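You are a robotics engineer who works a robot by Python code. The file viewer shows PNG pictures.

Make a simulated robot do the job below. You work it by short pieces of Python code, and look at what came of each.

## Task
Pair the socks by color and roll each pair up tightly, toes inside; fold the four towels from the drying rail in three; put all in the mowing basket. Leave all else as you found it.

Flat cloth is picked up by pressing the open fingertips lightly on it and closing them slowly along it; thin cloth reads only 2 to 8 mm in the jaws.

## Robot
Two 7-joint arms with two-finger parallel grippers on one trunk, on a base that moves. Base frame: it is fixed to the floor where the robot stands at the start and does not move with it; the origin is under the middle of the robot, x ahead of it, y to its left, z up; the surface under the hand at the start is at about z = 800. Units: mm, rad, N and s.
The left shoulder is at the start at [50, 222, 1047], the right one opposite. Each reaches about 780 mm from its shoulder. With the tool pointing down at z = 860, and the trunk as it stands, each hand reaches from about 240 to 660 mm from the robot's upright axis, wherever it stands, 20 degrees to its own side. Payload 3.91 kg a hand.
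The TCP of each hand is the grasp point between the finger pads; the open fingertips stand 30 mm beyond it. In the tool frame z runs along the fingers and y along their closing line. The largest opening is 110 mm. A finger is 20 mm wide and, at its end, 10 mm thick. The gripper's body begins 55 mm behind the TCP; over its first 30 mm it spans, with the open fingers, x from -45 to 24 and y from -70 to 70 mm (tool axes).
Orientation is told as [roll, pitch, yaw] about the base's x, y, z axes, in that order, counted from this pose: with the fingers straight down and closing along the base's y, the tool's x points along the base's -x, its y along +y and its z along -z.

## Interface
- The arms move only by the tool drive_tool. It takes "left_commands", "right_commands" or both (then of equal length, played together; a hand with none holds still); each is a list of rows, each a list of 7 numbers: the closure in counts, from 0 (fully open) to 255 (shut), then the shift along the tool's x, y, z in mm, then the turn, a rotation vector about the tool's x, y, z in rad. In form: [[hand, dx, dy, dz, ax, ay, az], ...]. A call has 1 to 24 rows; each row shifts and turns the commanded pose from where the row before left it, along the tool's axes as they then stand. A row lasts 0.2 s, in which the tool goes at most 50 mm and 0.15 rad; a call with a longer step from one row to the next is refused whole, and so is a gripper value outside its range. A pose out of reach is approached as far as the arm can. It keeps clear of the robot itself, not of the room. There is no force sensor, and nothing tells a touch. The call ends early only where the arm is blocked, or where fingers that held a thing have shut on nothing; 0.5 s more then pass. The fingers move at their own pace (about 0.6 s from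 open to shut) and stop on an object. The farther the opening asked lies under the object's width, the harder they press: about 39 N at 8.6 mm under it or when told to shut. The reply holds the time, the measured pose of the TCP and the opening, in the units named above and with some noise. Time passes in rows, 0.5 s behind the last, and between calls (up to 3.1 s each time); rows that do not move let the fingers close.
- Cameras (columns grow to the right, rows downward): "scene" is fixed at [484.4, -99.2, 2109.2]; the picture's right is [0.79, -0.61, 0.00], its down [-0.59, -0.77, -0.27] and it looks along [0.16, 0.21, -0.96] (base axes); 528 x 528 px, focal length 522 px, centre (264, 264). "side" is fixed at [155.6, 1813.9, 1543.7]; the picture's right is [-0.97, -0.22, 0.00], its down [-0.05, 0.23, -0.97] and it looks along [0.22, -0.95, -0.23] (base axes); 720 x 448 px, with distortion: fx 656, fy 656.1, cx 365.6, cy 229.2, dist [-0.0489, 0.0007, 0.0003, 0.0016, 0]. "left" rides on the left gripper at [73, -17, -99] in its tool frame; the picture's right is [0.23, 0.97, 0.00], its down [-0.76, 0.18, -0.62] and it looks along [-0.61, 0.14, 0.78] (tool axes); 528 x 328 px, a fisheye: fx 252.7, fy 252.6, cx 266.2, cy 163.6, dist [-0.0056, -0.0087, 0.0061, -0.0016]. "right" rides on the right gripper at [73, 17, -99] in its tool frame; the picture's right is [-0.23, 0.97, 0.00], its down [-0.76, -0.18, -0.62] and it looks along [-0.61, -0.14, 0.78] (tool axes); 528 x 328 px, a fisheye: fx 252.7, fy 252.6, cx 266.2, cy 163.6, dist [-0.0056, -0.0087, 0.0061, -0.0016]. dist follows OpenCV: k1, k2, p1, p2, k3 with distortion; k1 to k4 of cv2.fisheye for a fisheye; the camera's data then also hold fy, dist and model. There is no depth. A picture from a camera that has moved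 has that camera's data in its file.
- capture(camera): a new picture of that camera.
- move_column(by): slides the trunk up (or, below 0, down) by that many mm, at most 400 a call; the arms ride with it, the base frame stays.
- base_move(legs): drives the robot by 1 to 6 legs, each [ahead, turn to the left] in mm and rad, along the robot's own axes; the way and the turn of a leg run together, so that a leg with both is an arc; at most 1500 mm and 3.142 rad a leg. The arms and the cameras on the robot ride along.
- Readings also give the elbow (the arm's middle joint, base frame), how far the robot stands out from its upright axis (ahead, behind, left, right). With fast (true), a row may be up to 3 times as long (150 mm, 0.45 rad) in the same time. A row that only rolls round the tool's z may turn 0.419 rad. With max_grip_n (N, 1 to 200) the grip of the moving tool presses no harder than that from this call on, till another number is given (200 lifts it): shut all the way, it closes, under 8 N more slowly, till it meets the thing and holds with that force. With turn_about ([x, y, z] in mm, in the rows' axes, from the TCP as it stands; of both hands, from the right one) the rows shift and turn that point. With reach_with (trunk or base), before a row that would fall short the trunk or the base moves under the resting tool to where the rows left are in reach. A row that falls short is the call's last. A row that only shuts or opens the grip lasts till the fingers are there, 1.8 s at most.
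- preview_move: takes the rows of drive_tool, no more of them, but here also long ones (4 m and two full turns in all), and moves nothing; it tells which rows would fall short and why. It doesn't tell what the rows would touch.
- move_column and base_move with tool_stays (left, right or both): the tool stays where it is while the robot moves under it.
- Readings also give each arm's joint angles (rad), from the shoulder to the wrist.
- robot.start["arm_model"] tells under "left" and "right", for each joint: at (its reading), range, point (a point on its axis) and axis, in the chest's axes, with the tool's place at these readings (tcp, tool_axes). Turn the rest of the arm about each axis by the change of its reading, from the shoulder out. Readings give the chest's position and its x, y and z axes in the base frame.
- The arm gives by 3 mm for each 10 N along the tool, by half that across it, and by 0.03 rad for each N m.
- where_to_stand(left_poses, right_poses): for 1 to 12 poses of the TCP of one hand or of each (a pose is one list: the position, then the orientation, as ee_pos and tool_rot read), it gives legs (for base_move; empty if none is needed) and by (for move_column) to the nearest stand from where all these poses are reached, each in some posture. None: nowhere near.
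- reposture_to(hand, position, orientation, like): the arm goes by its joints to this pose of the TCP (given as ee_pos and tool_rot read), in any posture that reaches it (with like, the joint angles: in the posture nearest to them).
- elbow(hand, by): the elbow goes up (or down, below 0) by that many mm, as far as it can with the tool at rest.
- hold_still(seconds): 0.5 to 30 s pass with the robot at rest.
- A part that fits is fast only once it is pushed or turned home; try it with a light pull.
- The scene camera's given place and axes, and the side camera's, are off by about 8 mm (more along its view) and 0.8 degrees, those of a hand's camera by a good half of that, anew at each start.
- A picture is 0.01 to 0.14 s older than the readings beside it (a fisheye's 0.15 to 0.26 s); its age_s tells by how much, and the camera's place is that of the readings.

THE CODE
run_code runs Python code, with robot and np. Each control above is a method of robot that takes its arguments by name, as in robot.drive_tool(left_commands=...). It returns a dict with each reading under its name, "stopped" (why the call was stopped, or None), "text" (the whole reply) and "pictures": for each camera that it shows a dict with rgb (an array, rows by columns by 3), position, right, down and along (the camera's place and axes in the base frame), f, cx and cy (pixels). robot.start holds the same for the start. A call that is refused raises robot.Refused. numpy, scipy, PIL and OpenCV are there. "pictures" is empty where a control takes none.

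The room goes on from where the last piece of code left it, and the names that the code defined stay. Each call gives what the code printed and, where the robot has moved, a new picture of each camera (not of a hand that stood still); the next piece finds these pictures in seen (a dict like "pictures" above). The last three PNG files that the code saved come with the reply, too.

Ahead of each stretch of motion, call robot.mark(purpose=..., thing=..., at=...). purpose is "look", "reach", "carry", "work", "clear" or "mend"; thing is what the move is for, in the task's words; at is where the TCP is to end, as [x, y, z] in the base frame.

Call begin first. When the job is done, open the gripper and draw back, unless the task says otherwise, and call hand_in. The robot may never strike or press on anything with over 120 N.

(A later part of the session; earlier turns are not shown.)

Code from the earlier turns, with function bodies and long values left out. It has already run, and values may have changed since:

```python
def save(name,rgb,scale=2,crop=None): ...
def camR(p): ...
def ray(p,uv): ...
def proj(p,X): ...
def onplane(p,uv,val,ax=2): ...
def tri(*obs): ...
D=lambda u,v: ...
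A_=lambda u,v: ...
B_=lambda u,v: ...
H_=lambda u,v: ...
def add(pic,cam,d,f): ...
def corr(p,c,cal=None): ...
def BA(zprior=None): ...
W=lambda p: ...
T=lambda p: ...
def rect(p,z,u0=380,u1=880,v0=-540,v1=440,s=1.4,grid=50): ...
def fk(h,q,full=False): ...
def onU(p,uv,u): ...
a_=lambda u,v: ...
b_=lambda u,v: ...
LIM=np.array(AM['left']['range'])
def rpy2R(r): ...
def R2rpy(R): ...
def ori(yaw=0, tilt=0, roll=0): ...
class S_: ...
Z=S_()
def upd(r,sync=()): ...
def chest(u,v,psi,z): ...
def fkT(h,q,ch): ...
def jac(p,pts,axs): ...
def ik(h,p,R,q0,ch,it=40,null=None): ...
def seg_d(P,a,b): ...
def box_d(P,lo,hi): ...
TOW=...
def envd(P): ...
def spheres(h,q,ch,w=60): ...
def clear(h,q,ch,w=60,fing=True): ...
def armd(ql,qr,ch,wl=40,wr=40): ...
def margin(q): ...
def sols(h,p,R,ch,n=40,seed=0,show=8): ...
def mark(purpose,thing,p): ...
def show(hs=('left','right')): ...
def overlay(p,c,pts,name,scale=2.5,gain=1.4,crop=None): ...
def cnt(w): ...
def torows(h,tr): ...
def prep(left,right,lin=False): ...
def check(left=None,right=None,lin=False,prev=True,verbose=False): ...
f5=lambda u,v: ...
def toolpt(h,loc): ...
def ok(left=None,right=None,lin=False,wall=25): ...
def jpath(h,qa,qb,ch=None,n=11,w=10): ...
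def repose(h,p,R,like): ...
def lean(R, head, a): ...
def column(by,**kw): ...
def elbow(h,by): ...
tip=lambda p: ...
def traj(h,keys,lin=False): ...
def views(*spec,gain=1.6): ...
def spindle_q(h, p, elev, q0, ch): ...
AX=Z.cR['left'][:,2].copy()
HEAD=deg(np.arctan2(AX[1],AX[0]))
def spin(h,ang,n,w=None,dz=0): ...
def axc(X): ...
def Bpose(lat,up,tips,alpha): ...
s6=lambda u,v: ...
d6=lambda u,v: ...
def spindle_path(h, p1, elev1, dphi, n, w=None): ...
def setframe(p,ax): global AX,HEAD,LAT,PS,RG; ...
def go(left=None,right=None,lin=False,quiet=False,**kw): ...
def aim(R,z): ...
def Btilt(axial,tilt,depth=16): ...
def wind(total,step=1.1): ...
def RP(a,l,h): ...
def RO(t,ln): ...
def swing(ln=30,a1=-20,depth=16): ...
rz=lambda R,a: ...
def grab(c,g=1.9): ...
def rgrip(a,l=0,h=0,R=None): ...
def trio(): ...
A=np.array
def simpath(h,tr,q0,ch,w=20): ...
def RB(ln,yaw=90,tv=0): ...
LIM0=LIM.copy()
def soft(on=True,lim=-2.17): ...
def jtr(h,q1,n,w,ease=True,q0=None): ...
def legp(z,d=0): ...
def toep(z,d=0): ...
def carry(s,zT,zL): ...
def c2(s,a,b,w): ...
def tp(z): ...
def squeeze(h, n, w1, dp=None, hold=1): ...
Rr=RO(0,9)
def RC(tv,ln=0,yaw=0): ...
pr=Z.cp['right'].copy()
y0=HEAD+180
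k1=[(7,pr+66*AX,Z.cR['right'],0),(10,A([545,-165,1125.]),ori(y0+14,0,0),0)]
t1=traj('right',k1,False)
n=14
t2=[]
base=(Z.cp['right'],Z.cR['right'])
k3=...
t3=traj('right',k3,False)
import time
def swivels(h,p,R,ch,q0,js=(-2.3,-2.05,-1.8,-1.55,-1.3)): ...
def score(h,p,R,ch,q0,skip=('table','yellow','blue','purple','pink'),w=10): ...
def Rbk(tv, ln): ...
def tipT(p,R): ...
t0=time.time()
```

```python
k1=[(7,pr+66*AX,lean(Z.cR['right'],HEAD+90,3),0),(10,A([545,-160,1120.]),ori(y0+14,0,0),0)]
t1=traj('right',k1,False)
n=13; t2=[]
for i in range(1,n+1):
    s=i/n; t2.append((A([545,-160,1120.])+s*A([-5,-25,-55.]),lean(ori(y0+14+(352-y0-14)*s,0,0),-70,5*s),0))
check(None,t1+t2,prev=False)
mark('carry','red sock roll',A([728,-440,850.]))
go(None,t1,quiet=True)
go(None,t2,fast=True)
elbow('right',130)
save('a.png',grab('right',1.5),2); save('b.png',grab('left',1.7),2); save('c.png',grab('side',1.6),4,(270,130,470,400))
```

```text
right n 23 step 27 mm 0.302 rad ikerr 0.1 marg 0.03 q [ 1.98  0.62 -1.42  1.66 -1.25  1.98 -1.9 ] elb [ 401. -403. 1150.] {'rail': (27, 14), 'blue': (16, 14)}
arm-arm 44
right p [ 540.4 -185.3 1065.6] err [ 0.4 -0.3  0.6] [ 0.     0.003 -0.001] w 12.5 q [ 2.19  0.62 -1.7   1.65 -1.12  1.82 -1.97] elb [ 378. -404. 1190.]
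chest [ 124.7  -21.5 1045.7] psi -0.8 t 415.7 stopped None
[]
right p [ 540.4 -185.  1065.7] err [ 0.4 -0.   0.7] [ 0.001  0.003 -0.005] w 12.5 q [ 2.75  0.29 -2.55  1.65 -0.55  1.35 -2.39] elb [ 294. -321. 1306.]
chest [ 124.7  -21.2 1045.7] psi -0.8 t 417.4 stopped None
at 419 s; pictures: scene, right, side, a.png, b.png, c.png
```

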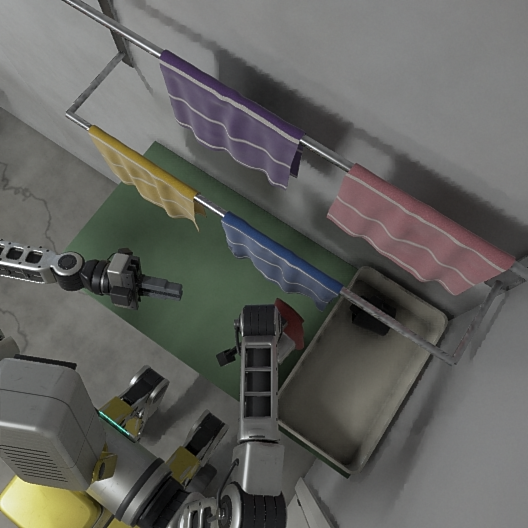

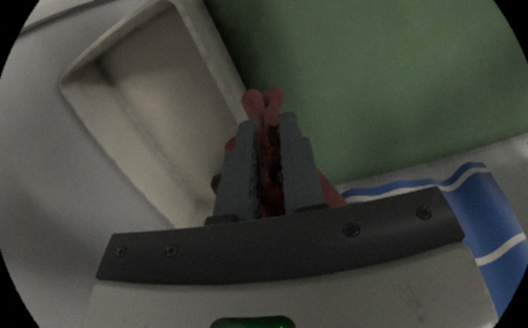

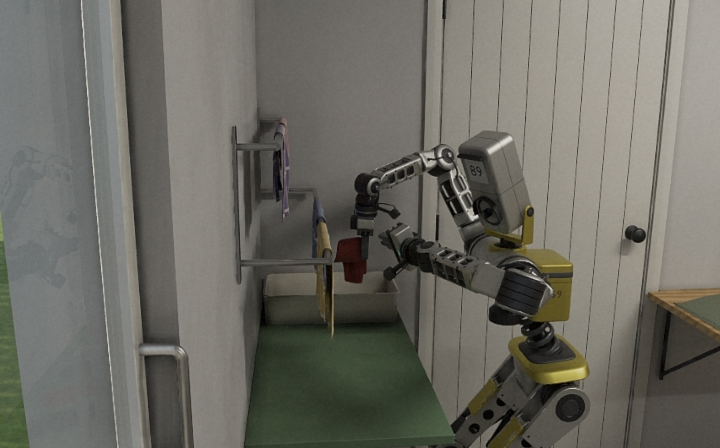

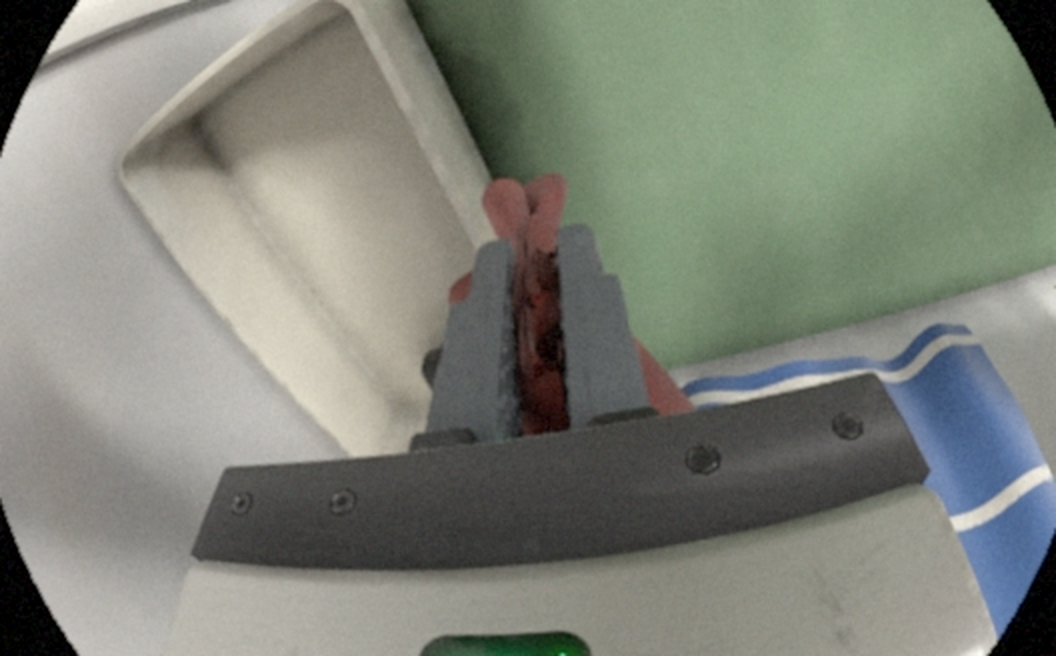

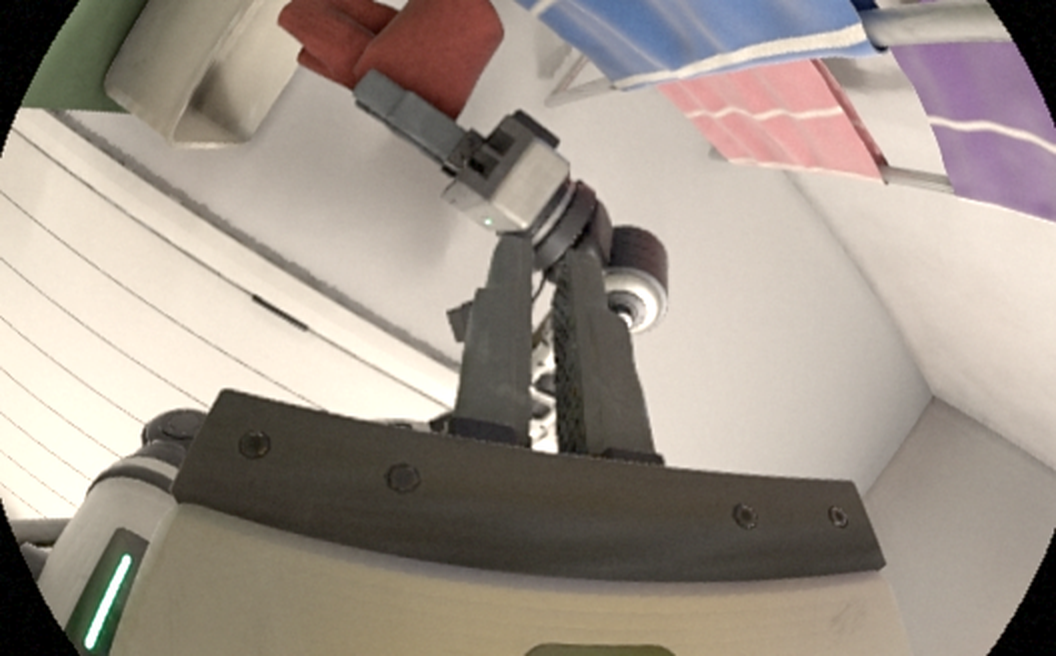

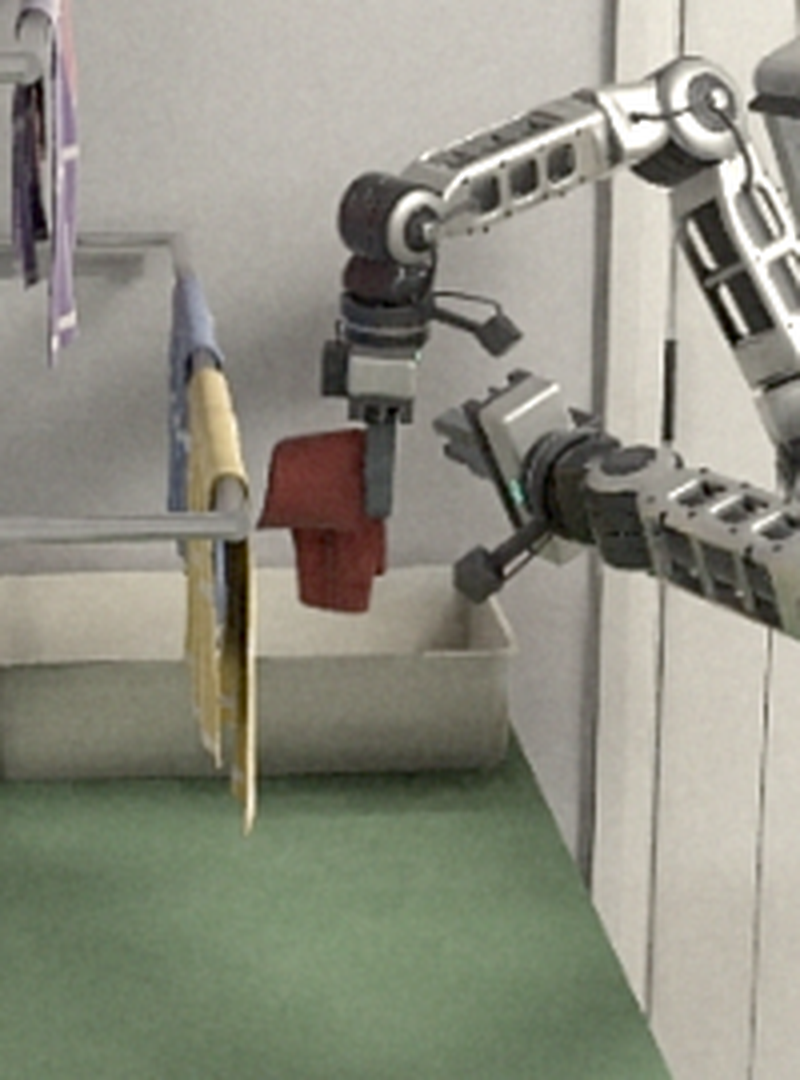

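```python
k3=[(4,A([552,-298,1015.]),RC(19,-3,-8),0),(7,A([598,-352,962.]),RC(23,1,-8),0),(10,A([660,-378,918.]),RC(23,3,-8),0),(13,A([708,-400,896.]),RC(25,3,-8),0),(15,A([726,-422,872.]),RC(30,2,-8),0)]
t3=traj('right',k3,False)
Zq=Z.q['right'].copy(); soft(True,-2.3); check(None,t3,prev=False,verbose=True); soft(False)
print(robot.preview_move(right_commands=torows('right',t3))['text'])
go(None,t3[:6])
if T(Z.r['right_elbow'])[1]>-432: go(None,t3[6:])
save('a.png',grab('right',2.2),2); save('b.png',grab('scene',1.8),6,(310,250,460,400))
```

```text
1 right [ 542. -208. 1056.] [ 2.56  0.5  -2.27  1.67 -0.86  1.55 -2.21] [ 328. -375. 1264.]
2 right [ 544. -239. 1044.] [ 2.53  0.56 -2.27  1.69 -0.95  1.6  -2.23] [ 331. -391. 1251.]
3 right [ 548. -271. 1030.] [ 2.48  0.62 -2.27  1.7  -1.05  1.65 -2.25] [ 334. -406. 1237.]
4 right [ 552. -298. 1015.] [ 2.43  0.66 -2.27  1.7  -1.15  1.69 -2.27] [ 338. -417. 1223.]
5 right [ 562. -319.  998.] [ 2.39  0.71 -2.27  1.7  -1.24  1.68 -2.29] [ 340. -428. 1209.]
6 right [ 579. -338.  980.] [ 2.32  0.73 -2.27  1.66 -1.33  1.65 -2.31] [ 347. -433. 1195.]
7 right [ 598. -352.  962.] [ 2.26  0.73 -2.27  1.61 -1.41  1.61 -2.33] [ 357. -434. 1183.]
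8 right [ 618. -362.  946.] [ 2.2   0.71 -2.28  1.53 -1.43  1.56 -2.37] [ 367. -430. 1174.]
9 right [ 640. -370.  930.] [ 2.13  0.68 -2.28  1.43 -1.45  1.52 -2.41] [ 380. -423. 1163.]
10 right [ 660. -378.  918.] [ 2.08  0.65 -2.27  1.33 -1.46  1.48 -2.46] [ 391. -415. 1154.]
11 right [ 678. -385.  910.] [ 2.02  0.6  -2.27  1.22 -1.46  1.46 -2.51] [ 403. -404. 1145.]
12 right [ 695. -392.  904.] [ 1.97  0.56 -2.27  1.11 -1.46  1.44 -2.57] [ 414. -393. 1136.]
13 right [ 708. -400.  896.] [ 1.92  0.52 -2.27  1.   -1.46  1.43 -2.62] [ 423. -383. 1125.]
14 right [ 719. -412.  883.] [ 1.86  0.48 -2.27  0.89 -1.49  1.42 -2.66] [ 433. -372. 1111.]
15 right [ 726. -422.  872.] [ 1.8   0.45 -2.27  0.8  -1.52  1.42 -2.7 ] [ 440. -363. 1097.]
right n 15 step 35 mm 0.066 rad ikerr 0.0 marg 0.02 q [ 1.8   0.45 -2.27  0.8  -1.52  1.42 -2.7 ] elb [ 440. -363. 1097.] {'rwall': (13, 7), 'blue': (8, 9)}
arm-arm 131
every row is in reach
right p [ 579.  -337.4  981.1] err [-0.4  0.2  1.5] [ 0.001  0.001 -0.002] w 12.5 q [ 2.42  0.66 -2.42  1.66 -1.24  1.56 -2.34] elb [ 342. -419. 1217.]
chest [ 124.7  -21.5 1045.1] psi -0.8 t 425.5 stopped None
right p [ 726.2 -421.7  874. ] err [0.2 0.3 2. ] [-0.002 -0.001  0.003] w 12.5 q [ 1.77  0.48 -2.14  0.8  -1.63  1.46 -2.7 ] elb [ 439. -370. 1089.]
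chest [ 124.7  -21.5 1046.4] psi -0.8 t 428.1 stopped None
at 429 s; pictures: scene, right, side, a.png, b.png
```

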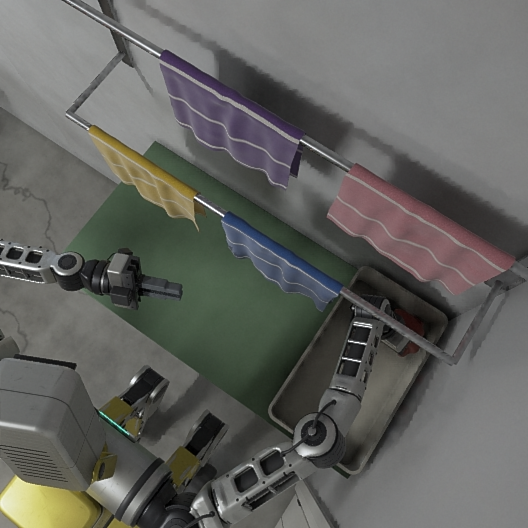

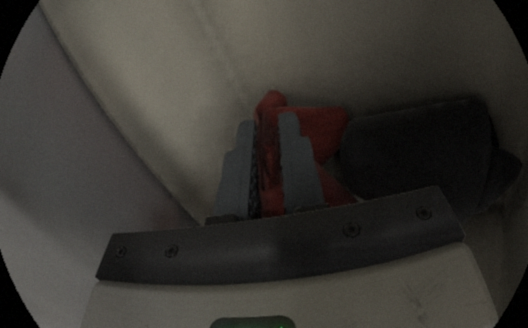

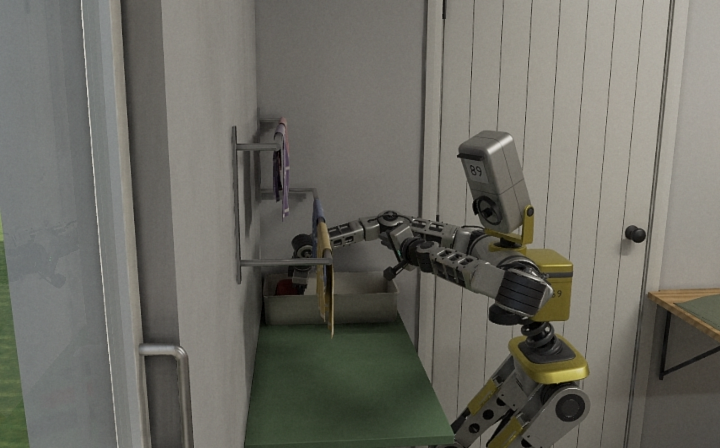

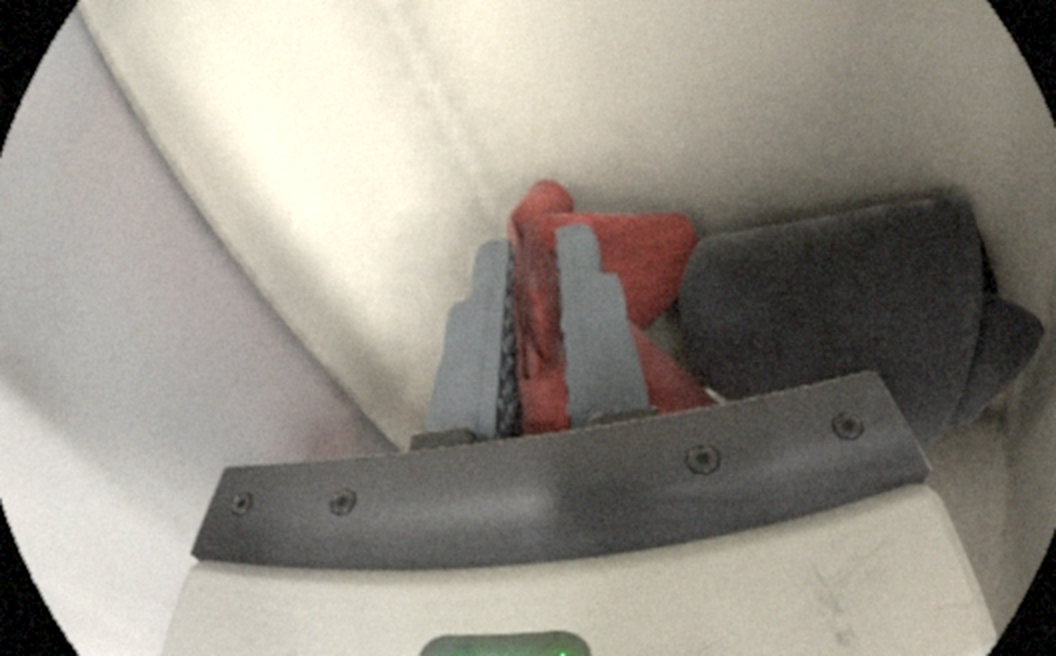

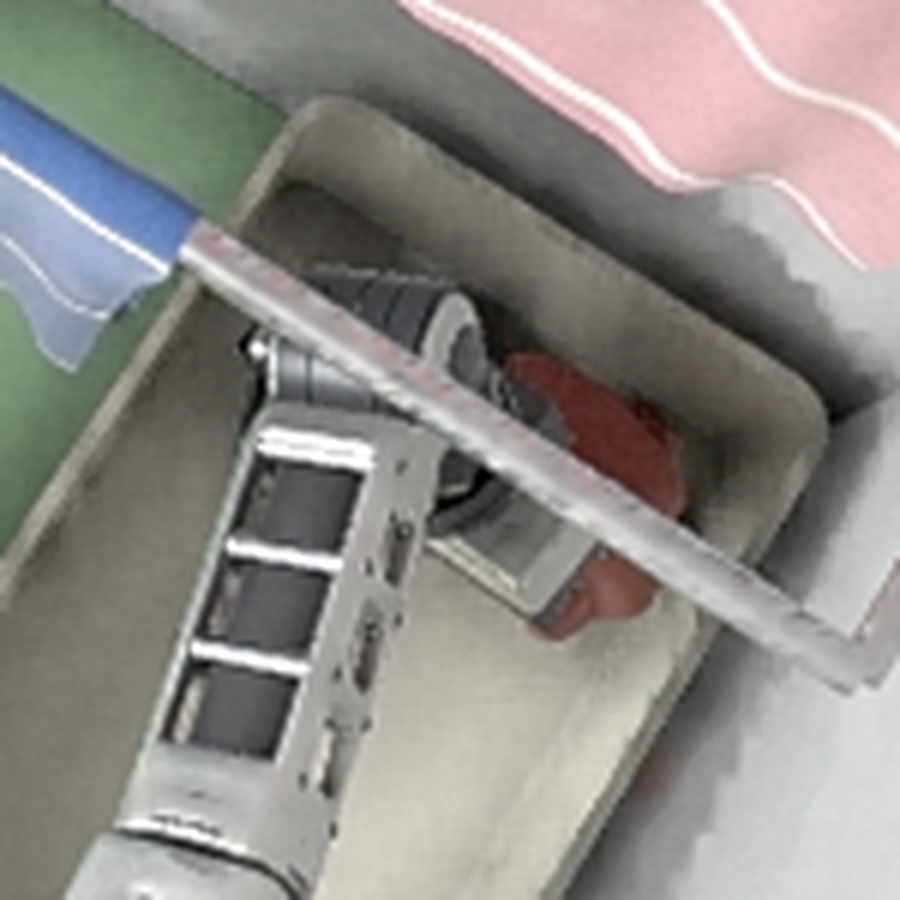

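```python
show()
trio()
```

```text
left p [ 501.8   27.5 1140.1] err [-0.4  0.   0.1] [ 0.005 -0.002 -0.   ] w 9.1 q [ 2.27  1.13 -1.95  2.34 -2.42  0.   -3.03] elb [ 296.  459. 1134.]
right p [ 726.2 -421.7  874. ] err [0.2 0.3 2. ] [-0.002 -0.001  0.003] w 12.5 q [ 1.77  0.48 -2.14  0.8  -1.63  1.46 -2.7 ] elb [ 439. -370. 1089.]
chest [ 124.7  -21.5 1046.4] psi -0.8 t 428.1 stopped None
at 430 s; pictures: a.png, b.png, c.png
```

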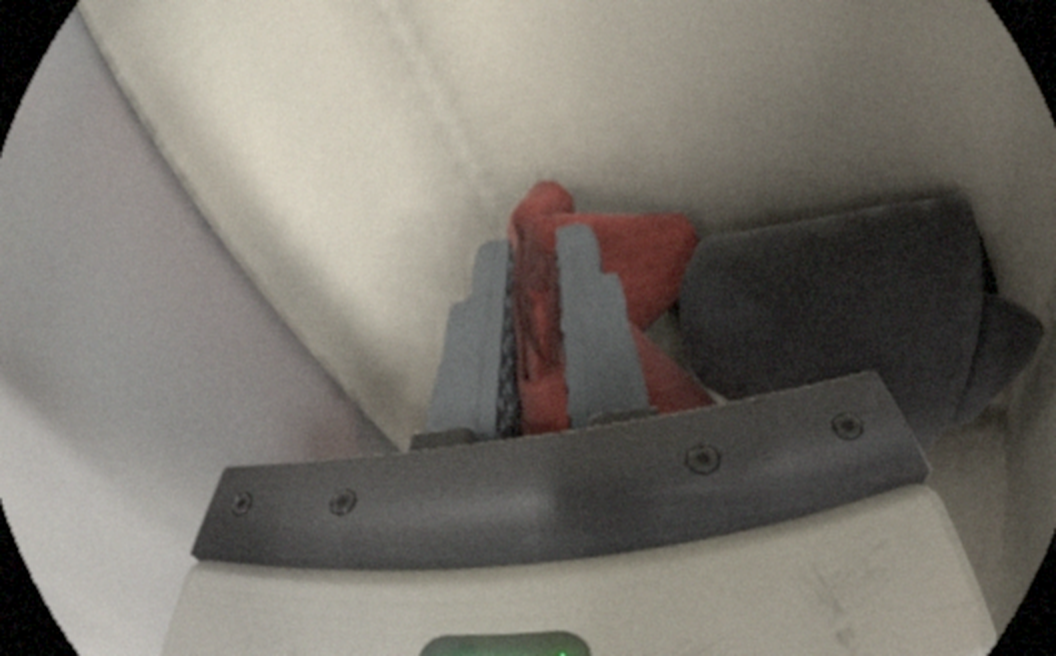

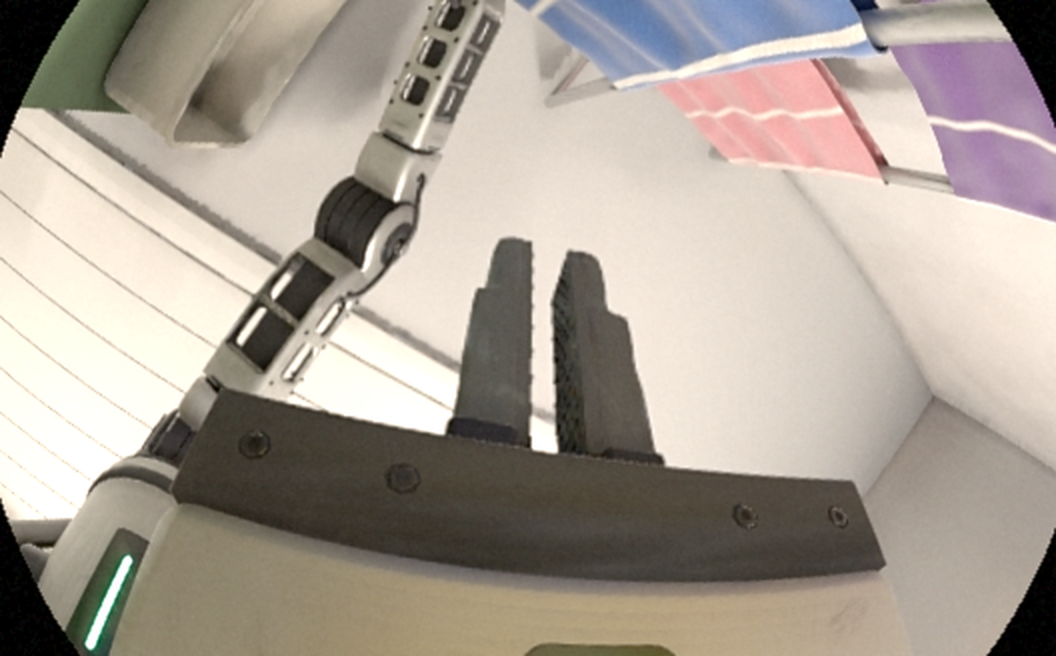

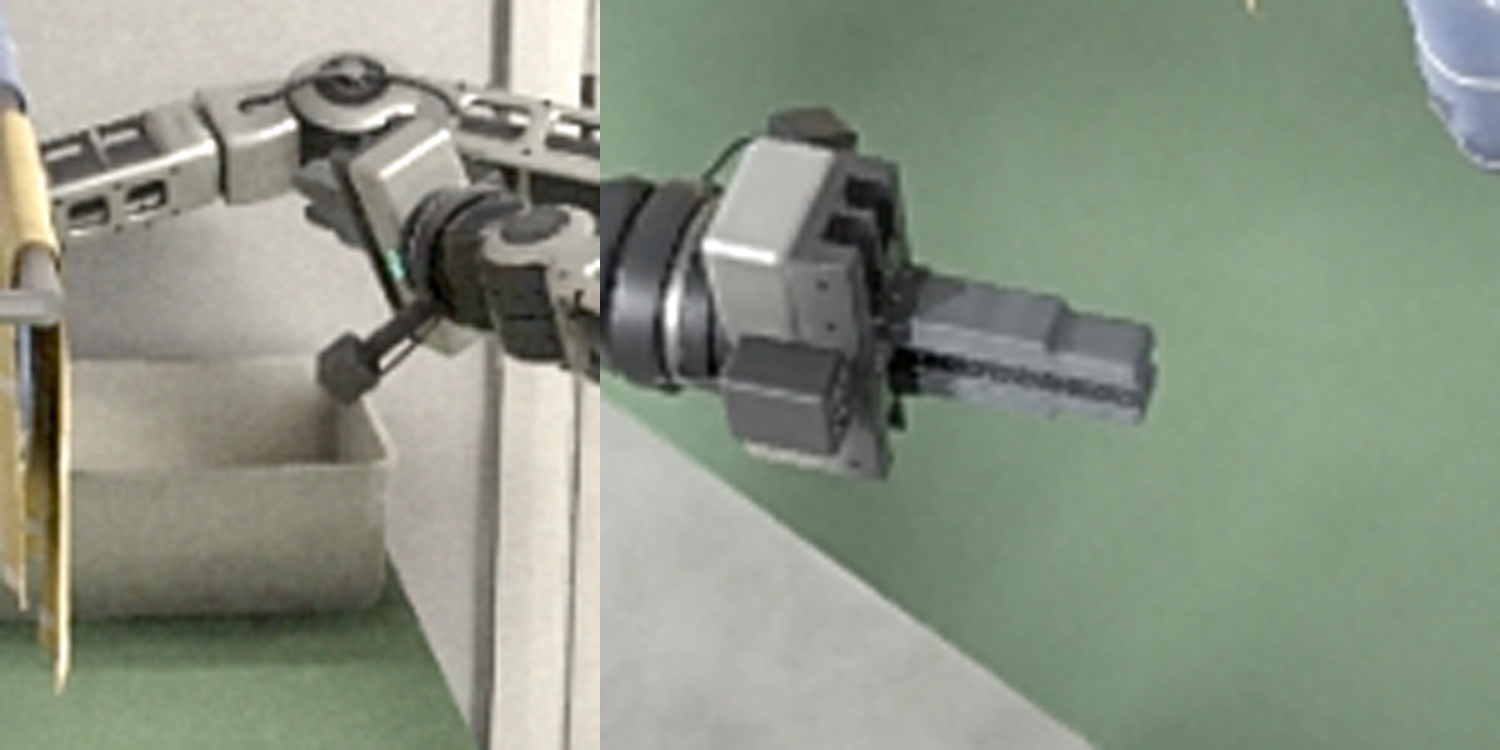

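```python
print(TOW)
k=[(2,(730,-433,860),RC(32,1,-8),None),(5,(733,-441,847),RC(34,0,-8),None)]
check(right=k)
print(Z.gw)
```

```text
{'yellow': ([660, 76, 985], [700, 333, 1200]), 'blue': ([660, -247, 990], [700, 9, 1200]), 'purple': ([760, -82, 1222], [797, 185, 1430]), 'pink': ([760, -422, 1235], [797, -160, 1430])}
right n 5 step 9 mm 0.020 rad ikerr 0.1 marg 0.22 q [ 1.67  0.4  -2.17  0.62 -1.65  1.44 -2.78] elb [ 450. -349. 1062.] {'table': (18, 5), 'basket': (19, 5)}
arm-arm 291
every row is in reach
{'left': np.float64(9.0), 'right': np.float64(0.0)}
at 430 s; pictures: scene, side
```

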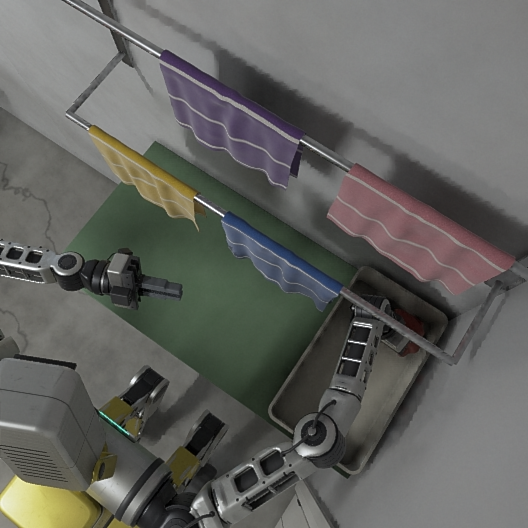

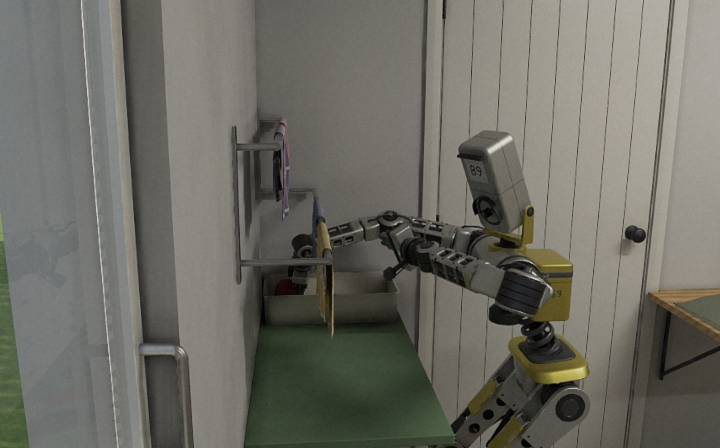

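```python
mark('carry','red sock roll',(733,-441,847))
go(right=k)
save('a.png',grab('right',1.5),2); save('b.png',grab('scene',1.8),5,(330,270,470,400)); save('c.png',grab('side',1.9),6,(250,230,370,340))
```

```text
right p [ 732.5 -442.1  848.5] err [-0.5 -1.1  1.5] [ 0.001  0.001 -0.001] w 12.5 q [ 1.67  0.4  -2.17  0.62 -1.65  1.44 -2.78] elb [ 450. -350. 1063.]
chest [ 124.7  -21.5 1046.4] psi -0.8 t 432.2 stopped None
at 434 s; pictures: scene, right, side, a.png, b.png, c.png
```

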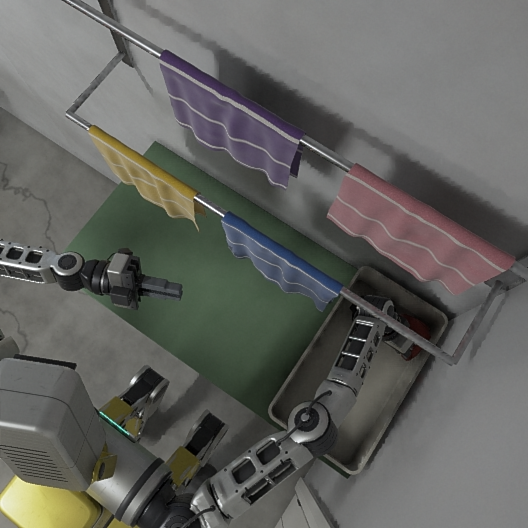

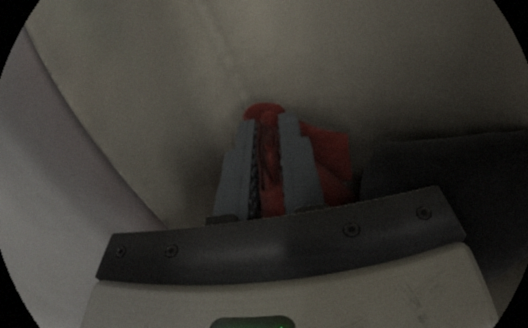

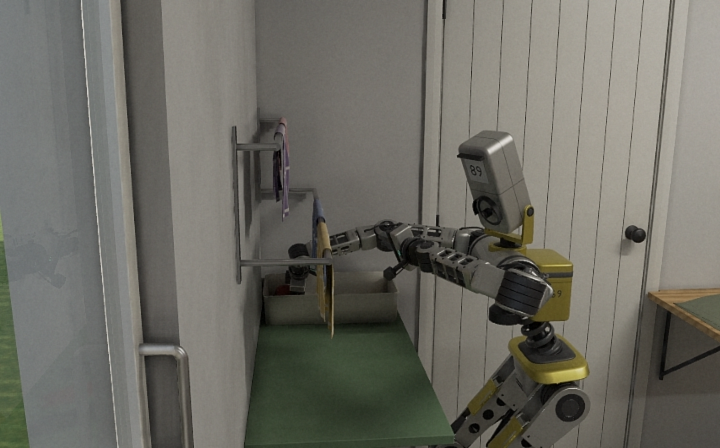

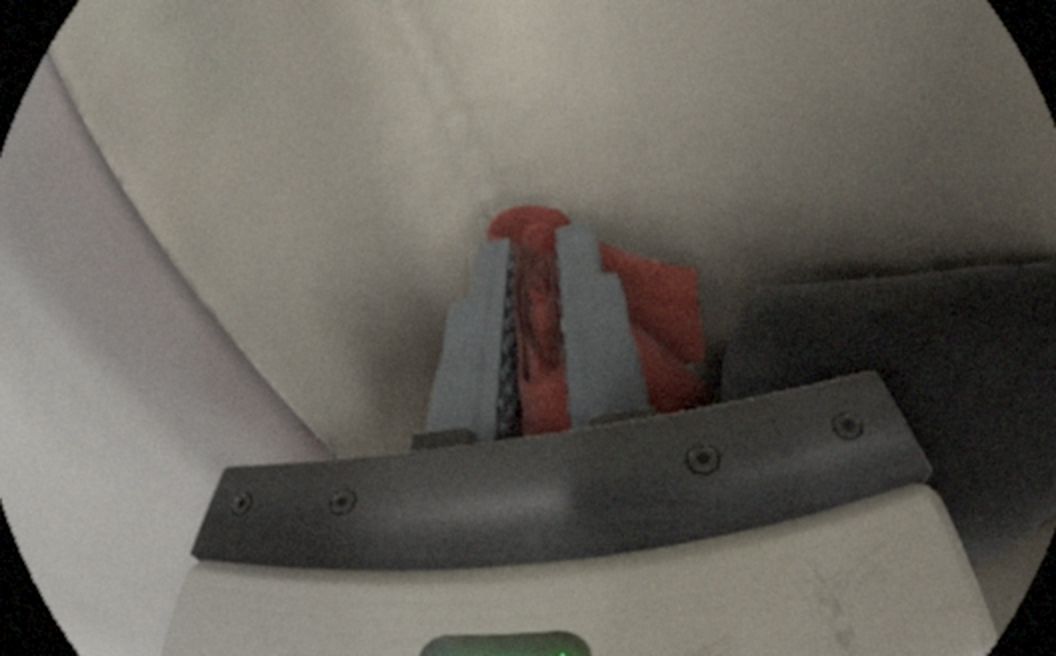

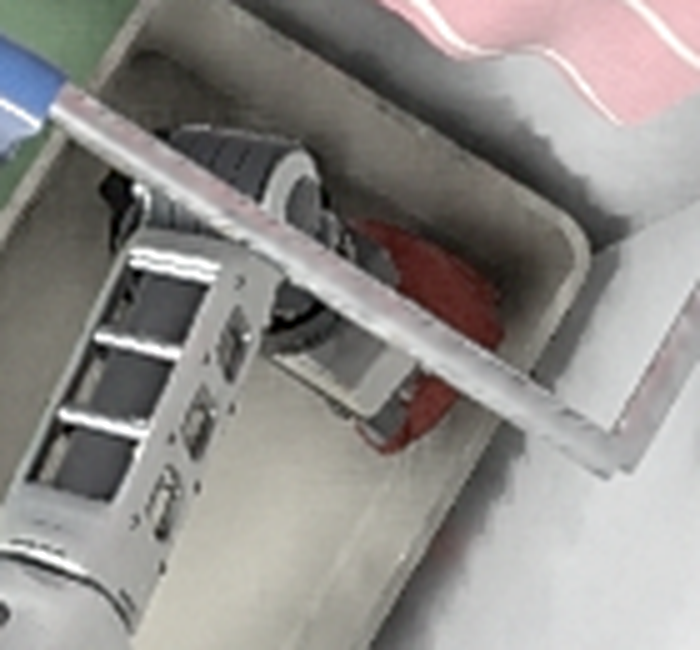

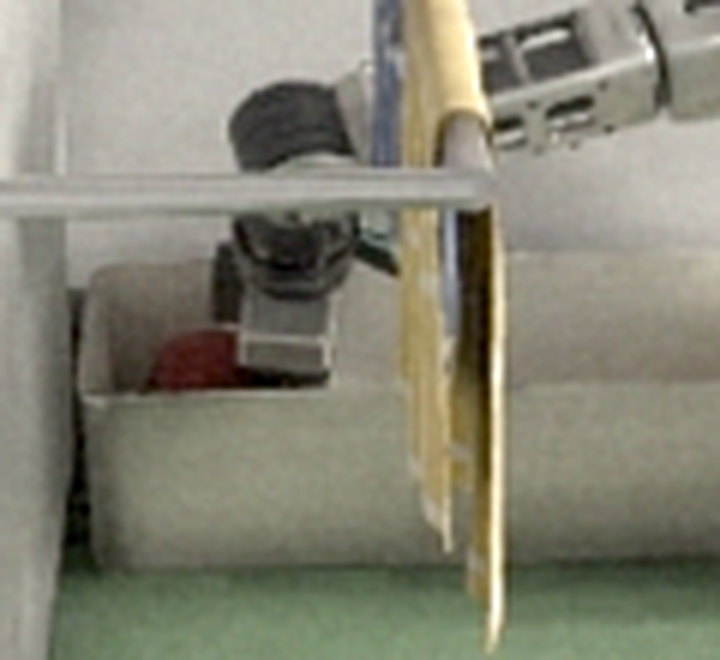

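```python
k=[(2,(732,-437,852),RC(34,0,-8),34),(4,(724,-431,859),RC(33,0,-8),54),(7,(700,-421,876),RC(30,2,-8),58),(10,(672,-400,908),RC(26,4,-6),58)]
ok(right=k)
mark('clear','red sock roll',(672,-400,908))
go(right=k,max_grip_n=200)
save('a.png',grab('right',1.9),2); save('b.png',grab('scene',1.8),5,(330,270,470,400)); save('c.png',grab('side',1.9),6,(250,230,370,340))
```

```text
right n 10 step 18 mm 0.026 rad ikerr 0.0 marg 0.23 q [ 1.96  0.69 -2.13  1.27 -1.63  1.53 -2.52] elb [ 396. -423. 1127.] {'table': (14, 2), 'rwall': (24, 10), 'basket': (7, 4), 'blue': (22, 10)}
arm-arm 291
every row is in reach
right p [ 672.  -400.5  909.5] err [-0.  -0.5  1.5] [-0.009 -0.001  0.002] w 57.4 q [ 1.96  0.69 -2.13  1.27 -1.64  1.54 -2.52] elb [ 396. -424. 1127.]
chest [ 124.8  -21.5 1046.4] psi -0.8 t 439.5 stopped None
at 439 s; pictures: scene, right, side, a.png, b.png, c.png
```

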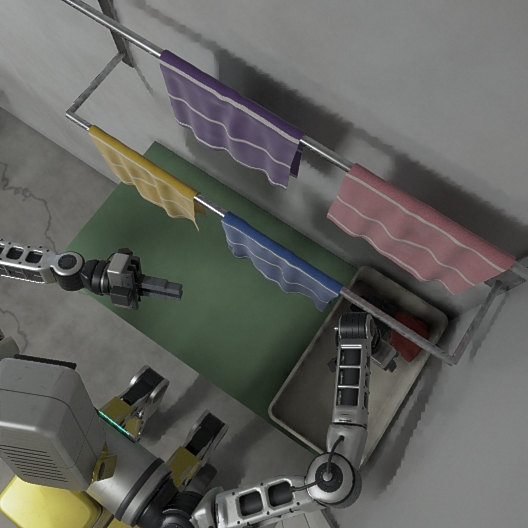

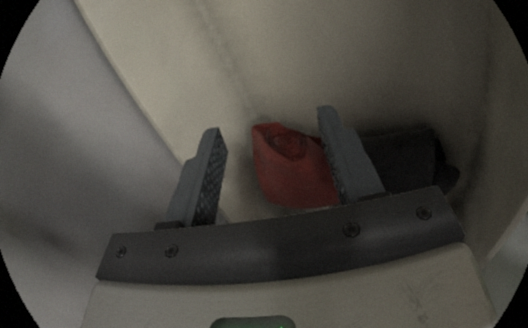

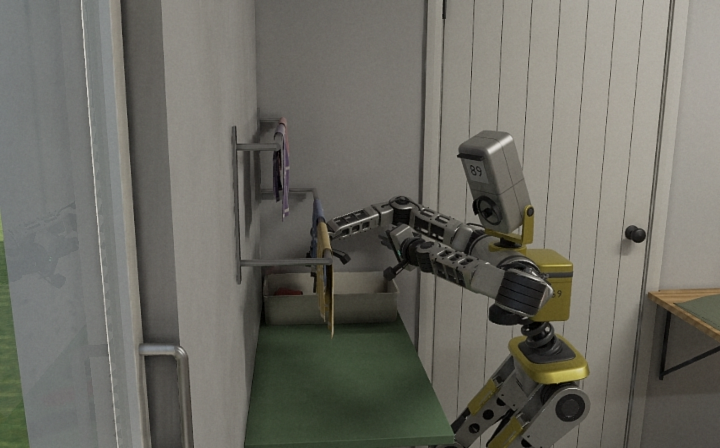

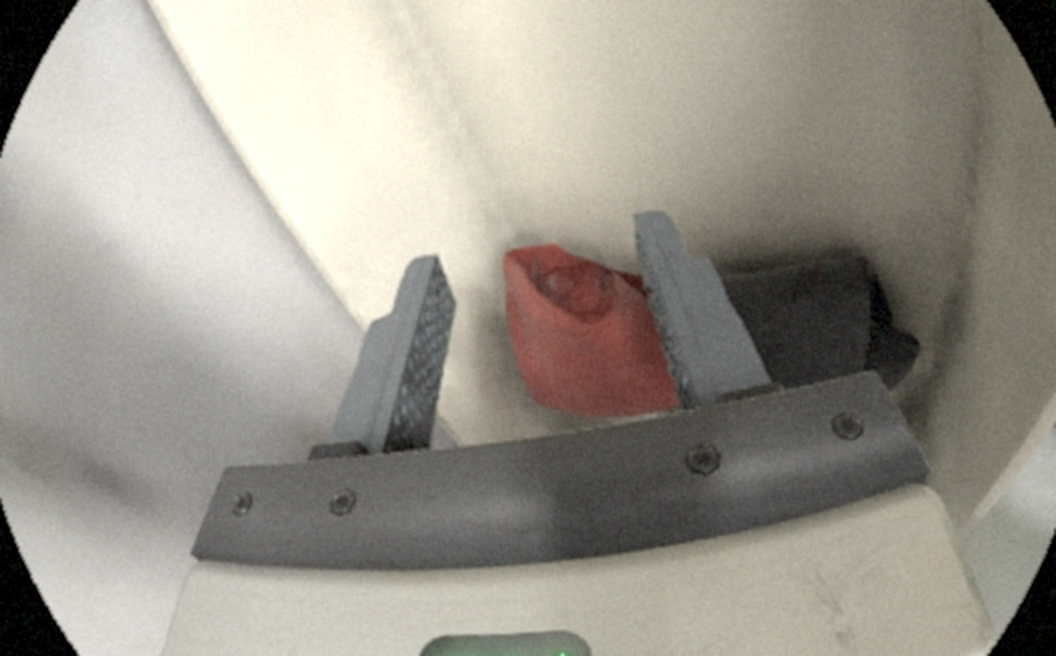

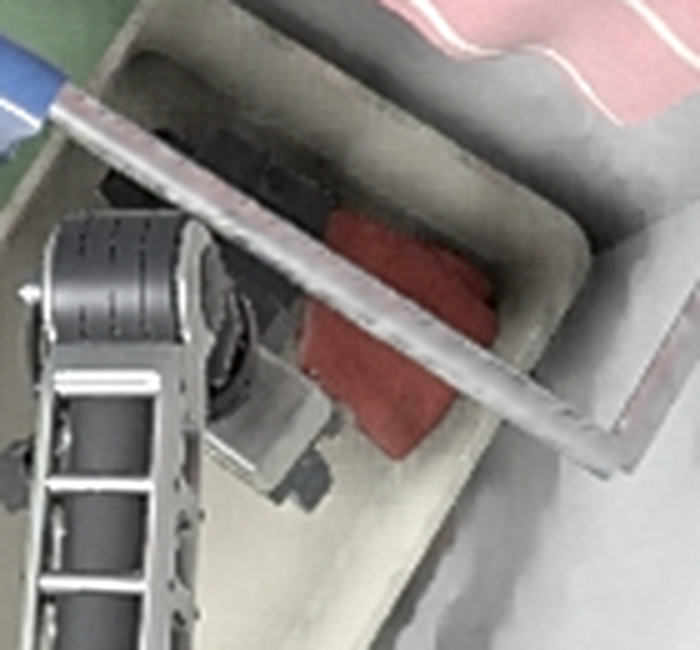

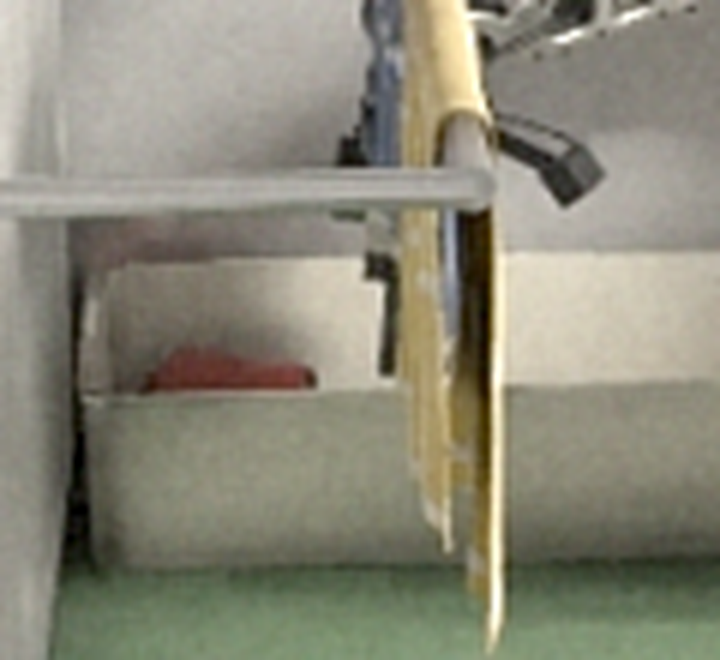

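```python
print(LIM0.T)
ch=chest(124.7,-21.5,-0.8,1200)
TOW0=dict(TOW)
print('rail blue')
sols('right',(690,-214,1170),RB(55,90,0),ch,show=6); sols('left',(690,-24,1170),RB(55,-90,15),ch,show=6)
print('lay end')
sols('right',(510,-175,835),RB(55,90,0),ch,show=6); sols('left',(510,15,835),RB(55,-90,15),ch,show=6)
print('pinch')
sols('right',(566,25,835),ori(0,30,180),ch,show=6)
print('basket')
sols('right',(680,-350,835),RB(0,90,30),ch,show=6)
```

```text
[[-1.15192 -0.40143 -2.56563  0.03491 -2.86234 -2.00713 -3.00197]
 [ 2.96706  2.56563  2.56563  2.51327  2.86234  2.00713  3.00197]]
rail blue
right [ 1.43  0.78 -1.13  1.9   0.76 -1.42 -0.57] m0.59 elbow [ 392. -444. 1178.] rwall 3
right [ 1.1   0.57 -0.67  1.9   0.54 -1.63 -0.85] m0.38 elbow [ 406. -398. 1097.] blue 15
right [ 1.17  0.64 -0.78  1.9  -2.53  1.57  2.38] m0.33 elbow [ 403. -414. 1118.] blue 15
right [-0.72  2.52  0.74  1.9   1.08 -0.78 -0.05] m0.04 elbow [ 346. -408. 1379.] blue 15
right [ 0.87 -0.38  0.17  1.9  -0.35 -1.73 -1.86] m0.02 elbow [ 398. -140. 1036.] blue 15
right [-1.13  2.33  1.29  1.9  -2.18  1.1   2.85] m0.02 elbow [ 369. -450. 1288.] rwall -3
left [ 1.68  0.42 -1.46  1.74  0.83 -1.21 -0.25] m0.78 elbow [ 457.  299. 1234.] blue 10
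left [ 1.16  0.18 -0.8   1.74  0.44 -1.56 -0.72] m0.45 elbow [ 455.  234. 1095.] blue 10
left [ 1.26  0.26 -0.94  1.74 -2.6   1.5   2.54] m0.26 elbow [ 460.  257. 1123.] blue 10
left [ 2.52  0.02 -2.54  1.74 -2.01  0.39 -2.69] m0.03 elbow [ 364.  191. 1433.] blue 10
lay end
right [ 0.76  0.8  -1.73  2.12 -0.33 -1.35  0.18] m0.40 elbow [ 319. -446. 1037.] basket -14
right [ 0.15  0.71 -1.03  2.12 -0.43 -1.17 -0.27] m0.40 elbow [ 214. -426.  967.] basket -14
right [-0.33  0.2  -0.39  2.12 -0.41 -0.88 -1.01] m0.40 elbow [  93. -294.  917.] basket -14
right [ 1.26  0.61 -2.32  2.12 -0.16 -1.45  0.61] m0.25 elbow [ 406. -406. 1110.] basket -14
right [-0.44 -0.2  -0.14  2.12 -0.25 -0.73 -1.57] m0.20 elbow [  66. -181.  928.] basket -14
right [-0.34  0.19 -0.39  2.12  2.73  0.87  2.13] m0.13 elbow [  92. -292.  917.] basket -14
left [-0.25  0.11 -0.57  2.02 -0.35 -0.81 -1.03] m0.49 elbow [121. 223. 908.] table 18
left [ 0.01  0.39 -0.89  2.02 -0.42 -0.96 -0.56] m0.49 elbow [194. 300. 919.] table 18
left [ 0.37  0.56 -1.29  2.02 -0.4  -1.11 -0.16] m0.49 elbow [279. 341. 957.] table 18
left [ 0.69  0.59 -1.65  2.02 -0.35 -1.21  0.12] m0.49 elbow [343. 346. 999.] table 18
pinch
right [ 1.16  0.08 -1.78  1.53  0.62 -1.35 -1.48] m0.48 elbow [ 443. -252. 1076.] blue 60
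right [ 0.61  0.02 -1.15  1.53  0.09 -1.55 -2.01] m0.42 elbow [ 350. -234.  961.] basket 43
right [ 1.4  -0.01 -2.07  1.53 -2.32  1.17  1.87] m0.39 elbow [ 463. -227. 1140.] blue 60
right [ 1.7  -0.26 -2.45  1.53  1.08 -0.84 -1.  ] m0.12 elbow [ 457. -160. 1221.] blue 60
right [ 1.74 -0.32 -2.51  1.53 -2.01  0.78  2.19] m0.05 elbow [ 451. -145. 1232.] blue 60
basket
right [ 1.39  0.4  -2.04  0.88 -1.83  1.33  2.21] m0.53 elbow [ 445. -347. 1139.] blue -40
right [ 1.13  0.44 -1.42  0.88  0.82 -1.54 -1.05] m0.47 elbow [ 423. -356. 1085.] blue -40
right [ 0.85  0.27 -0.63  0.88  0.12 -1.68 -1.34] m0.32 elbow [ 399. -316. 1021.] blue -40
right [ 1.02  0.4  -1.13  0.88 -2.56  1.61  2.  ] m0.30 elbow [ 413. -348. 1060.] blue -40
right [ 0.79 -0.15  0.36  0.88 -0.87 -1.52 -1.75] m0.25 elbow [ 395. -209. 1006.] blue -40
right [ 1.5   0.32 -2.37  0.88  1.59 -1.19 -0.92] m0.20 elbow [ 456. -329. 1166.] blue -40
at 439 s; pictures: none, as the robot has not moved
```

```python
kr=[(2,(640,-378,930),RC(22,8,-4),58),(5,(570,-335,975),RC(16,22,0),70),(9,(470,-270,1020),RC(5,42,0),90)]
check(right=kr,verbose=True)
```

```text
1 right [ 658. -390.  918.] [ 2.    0.75 -2.11  1.39 -1.63  1.53 -2.47] [ 383. -437. 1132.]
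2 right [ 640. -378.  930.] [ 2.05  0.81 -2.1   1.52 -1.63  1.54 -2.42] [ 367. -450. 1138.]
3 right [ 619. -365.  944.] [ 2.12  0.89 -2.08  1.69 -1.66  1.53 -2.34] [ 346. -467. 1143.]
4 right [ 595. -350.  960.] [ 2.18  0.97 -2.06  1.86 -1.68  1.53 -2.26] [ 324. -481. 1144.]
5 right [ 570. -335.  975.] [ 2.24  1.04 -2.04  2.02 -1.69  1.54 -2.19] [ 304. -493. 1144.]
6 right [ 543. -318.  988.] [ 2.3   1.11 -2.    2.17 -1.7   1.53 -2.1 ] [ 285. -504. 1140.]
7 right [ 514. -299. 1001.] [ 2.36  1.17 -1.96  2.33 -1.7   1.54 -2.  ] [ 268. -512. 1136.]
8 right [ 488. -282. 1012.] [ 2.41  1.21 -1.92  2.46 -1.7   1.53 -1.91] [ 255. -517. 1133.]
9 right [ 470. -270. 1020.] [ 2.66  1.17 -2.11  2.46 -1.63  1.42 -1.89] [ 238. -513. 1159.]
right n 9 step 37 mm 0.099 rad ikerr 23.5 marg 0.06 q [ 2.66  1.17 -2.11  2.46 -1.63  1.42 -1.89] elb [ 238. -513. 1159.] {'rwall': (-70, 8), 'blue': (21, 1)}
arm-arm 201
right hand would fall short: row 9 (row 9: joint 4 at its end (1 is at the shoulder); short by 10.0 mm and 0.052 rad; the last pose is in reach with the trunk moved by -50.0 mm; with reach_with the robot looks for a place from which the rows are in reach)
at 439 s; pictures: scene, side
```

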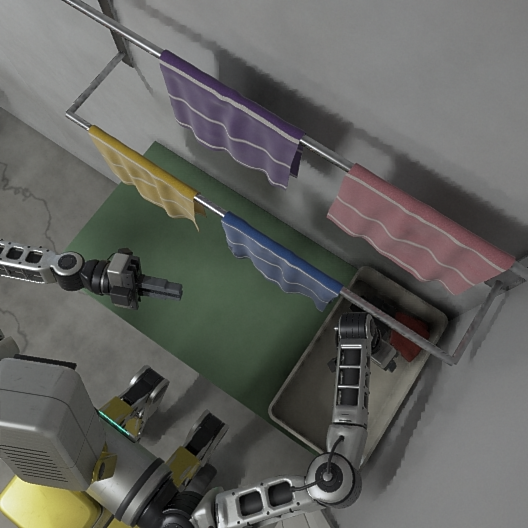

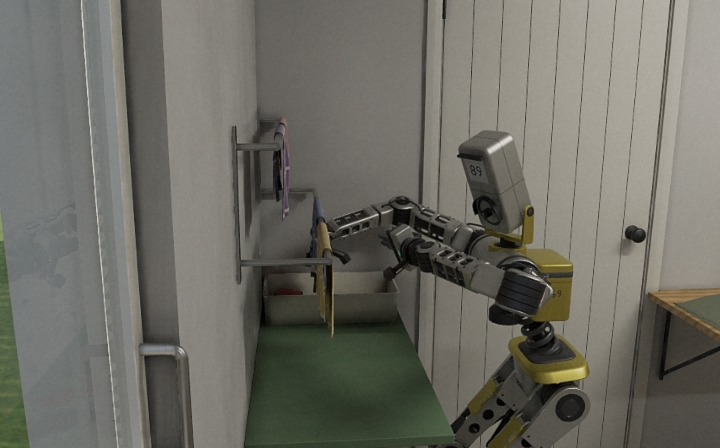

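```python
ch2=chest(124.7,-21.5,-0.8,1216)
def jclear(h,qa,qb,ch,n=17,w=60):
    worst={}
    for t in np.linspace(0,1,n):
        for k,v in clear(h,qa+(qb-qa)*t,ch,w).items(): worst[k]=min(worst.get(k,1e9),v)
    return worst
res=[]
rg=np.random.default_rng(1)
qN=A([1.1,.57,-.67,1.9,.54,-1.63,-.85])
for it in range(160):
    pe=A([rg.uniform(440,580),rg.uniform(-260,-60),rg.uniform(950,1080)]); tv=rg.uniform(10,40); ln=rg.uniform(-15,15); yw=rg.uniform(-30,0)
    kr=[(2,(640,-376,930),RC(27,2,-6),58),(5,(.55*590+.45*pe[0]+20,-310,.5*965+.5*pe[2]-12),RC(28,0,-6+.3*yw),70),(10,pe,RC(tv,ln,yw),90)]
    q,me,mm,wo=simpath('right',traj('right',kr),Z.q['right'],Z.chest,60)
    if me>1 or wo['rwall']<8 or wo['blue']<5 or wo['basket']<8: continue
    for j in range(3):
        pp=A([rg.uniform(560,630),rg.uniform(-214,-190),rg.uniform(1200,1290)]); 
        for qe in swivels('right',pp,RB(58,90,12),ch2,qN,js=(-.5,-.8,-1.9,-2.2)):
            w2=jclear('right',q,qe,ch2,13,90); m=min(w2.values())
            res.append((min(m,wo['rwall']+15),pe.round(),round(tv),round(ln),round(yw),pp.round(),q.round(2),qe.round(2),min(w2,key=w2.get),round(m),round(wo['rwall'])))
res.sort(key=lambda x:-x[0])
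for r_ in res[:10]: print(r_)
print(len(res))
```

```text
0
at 439 s; pictures: none, as the robot has not moved
```

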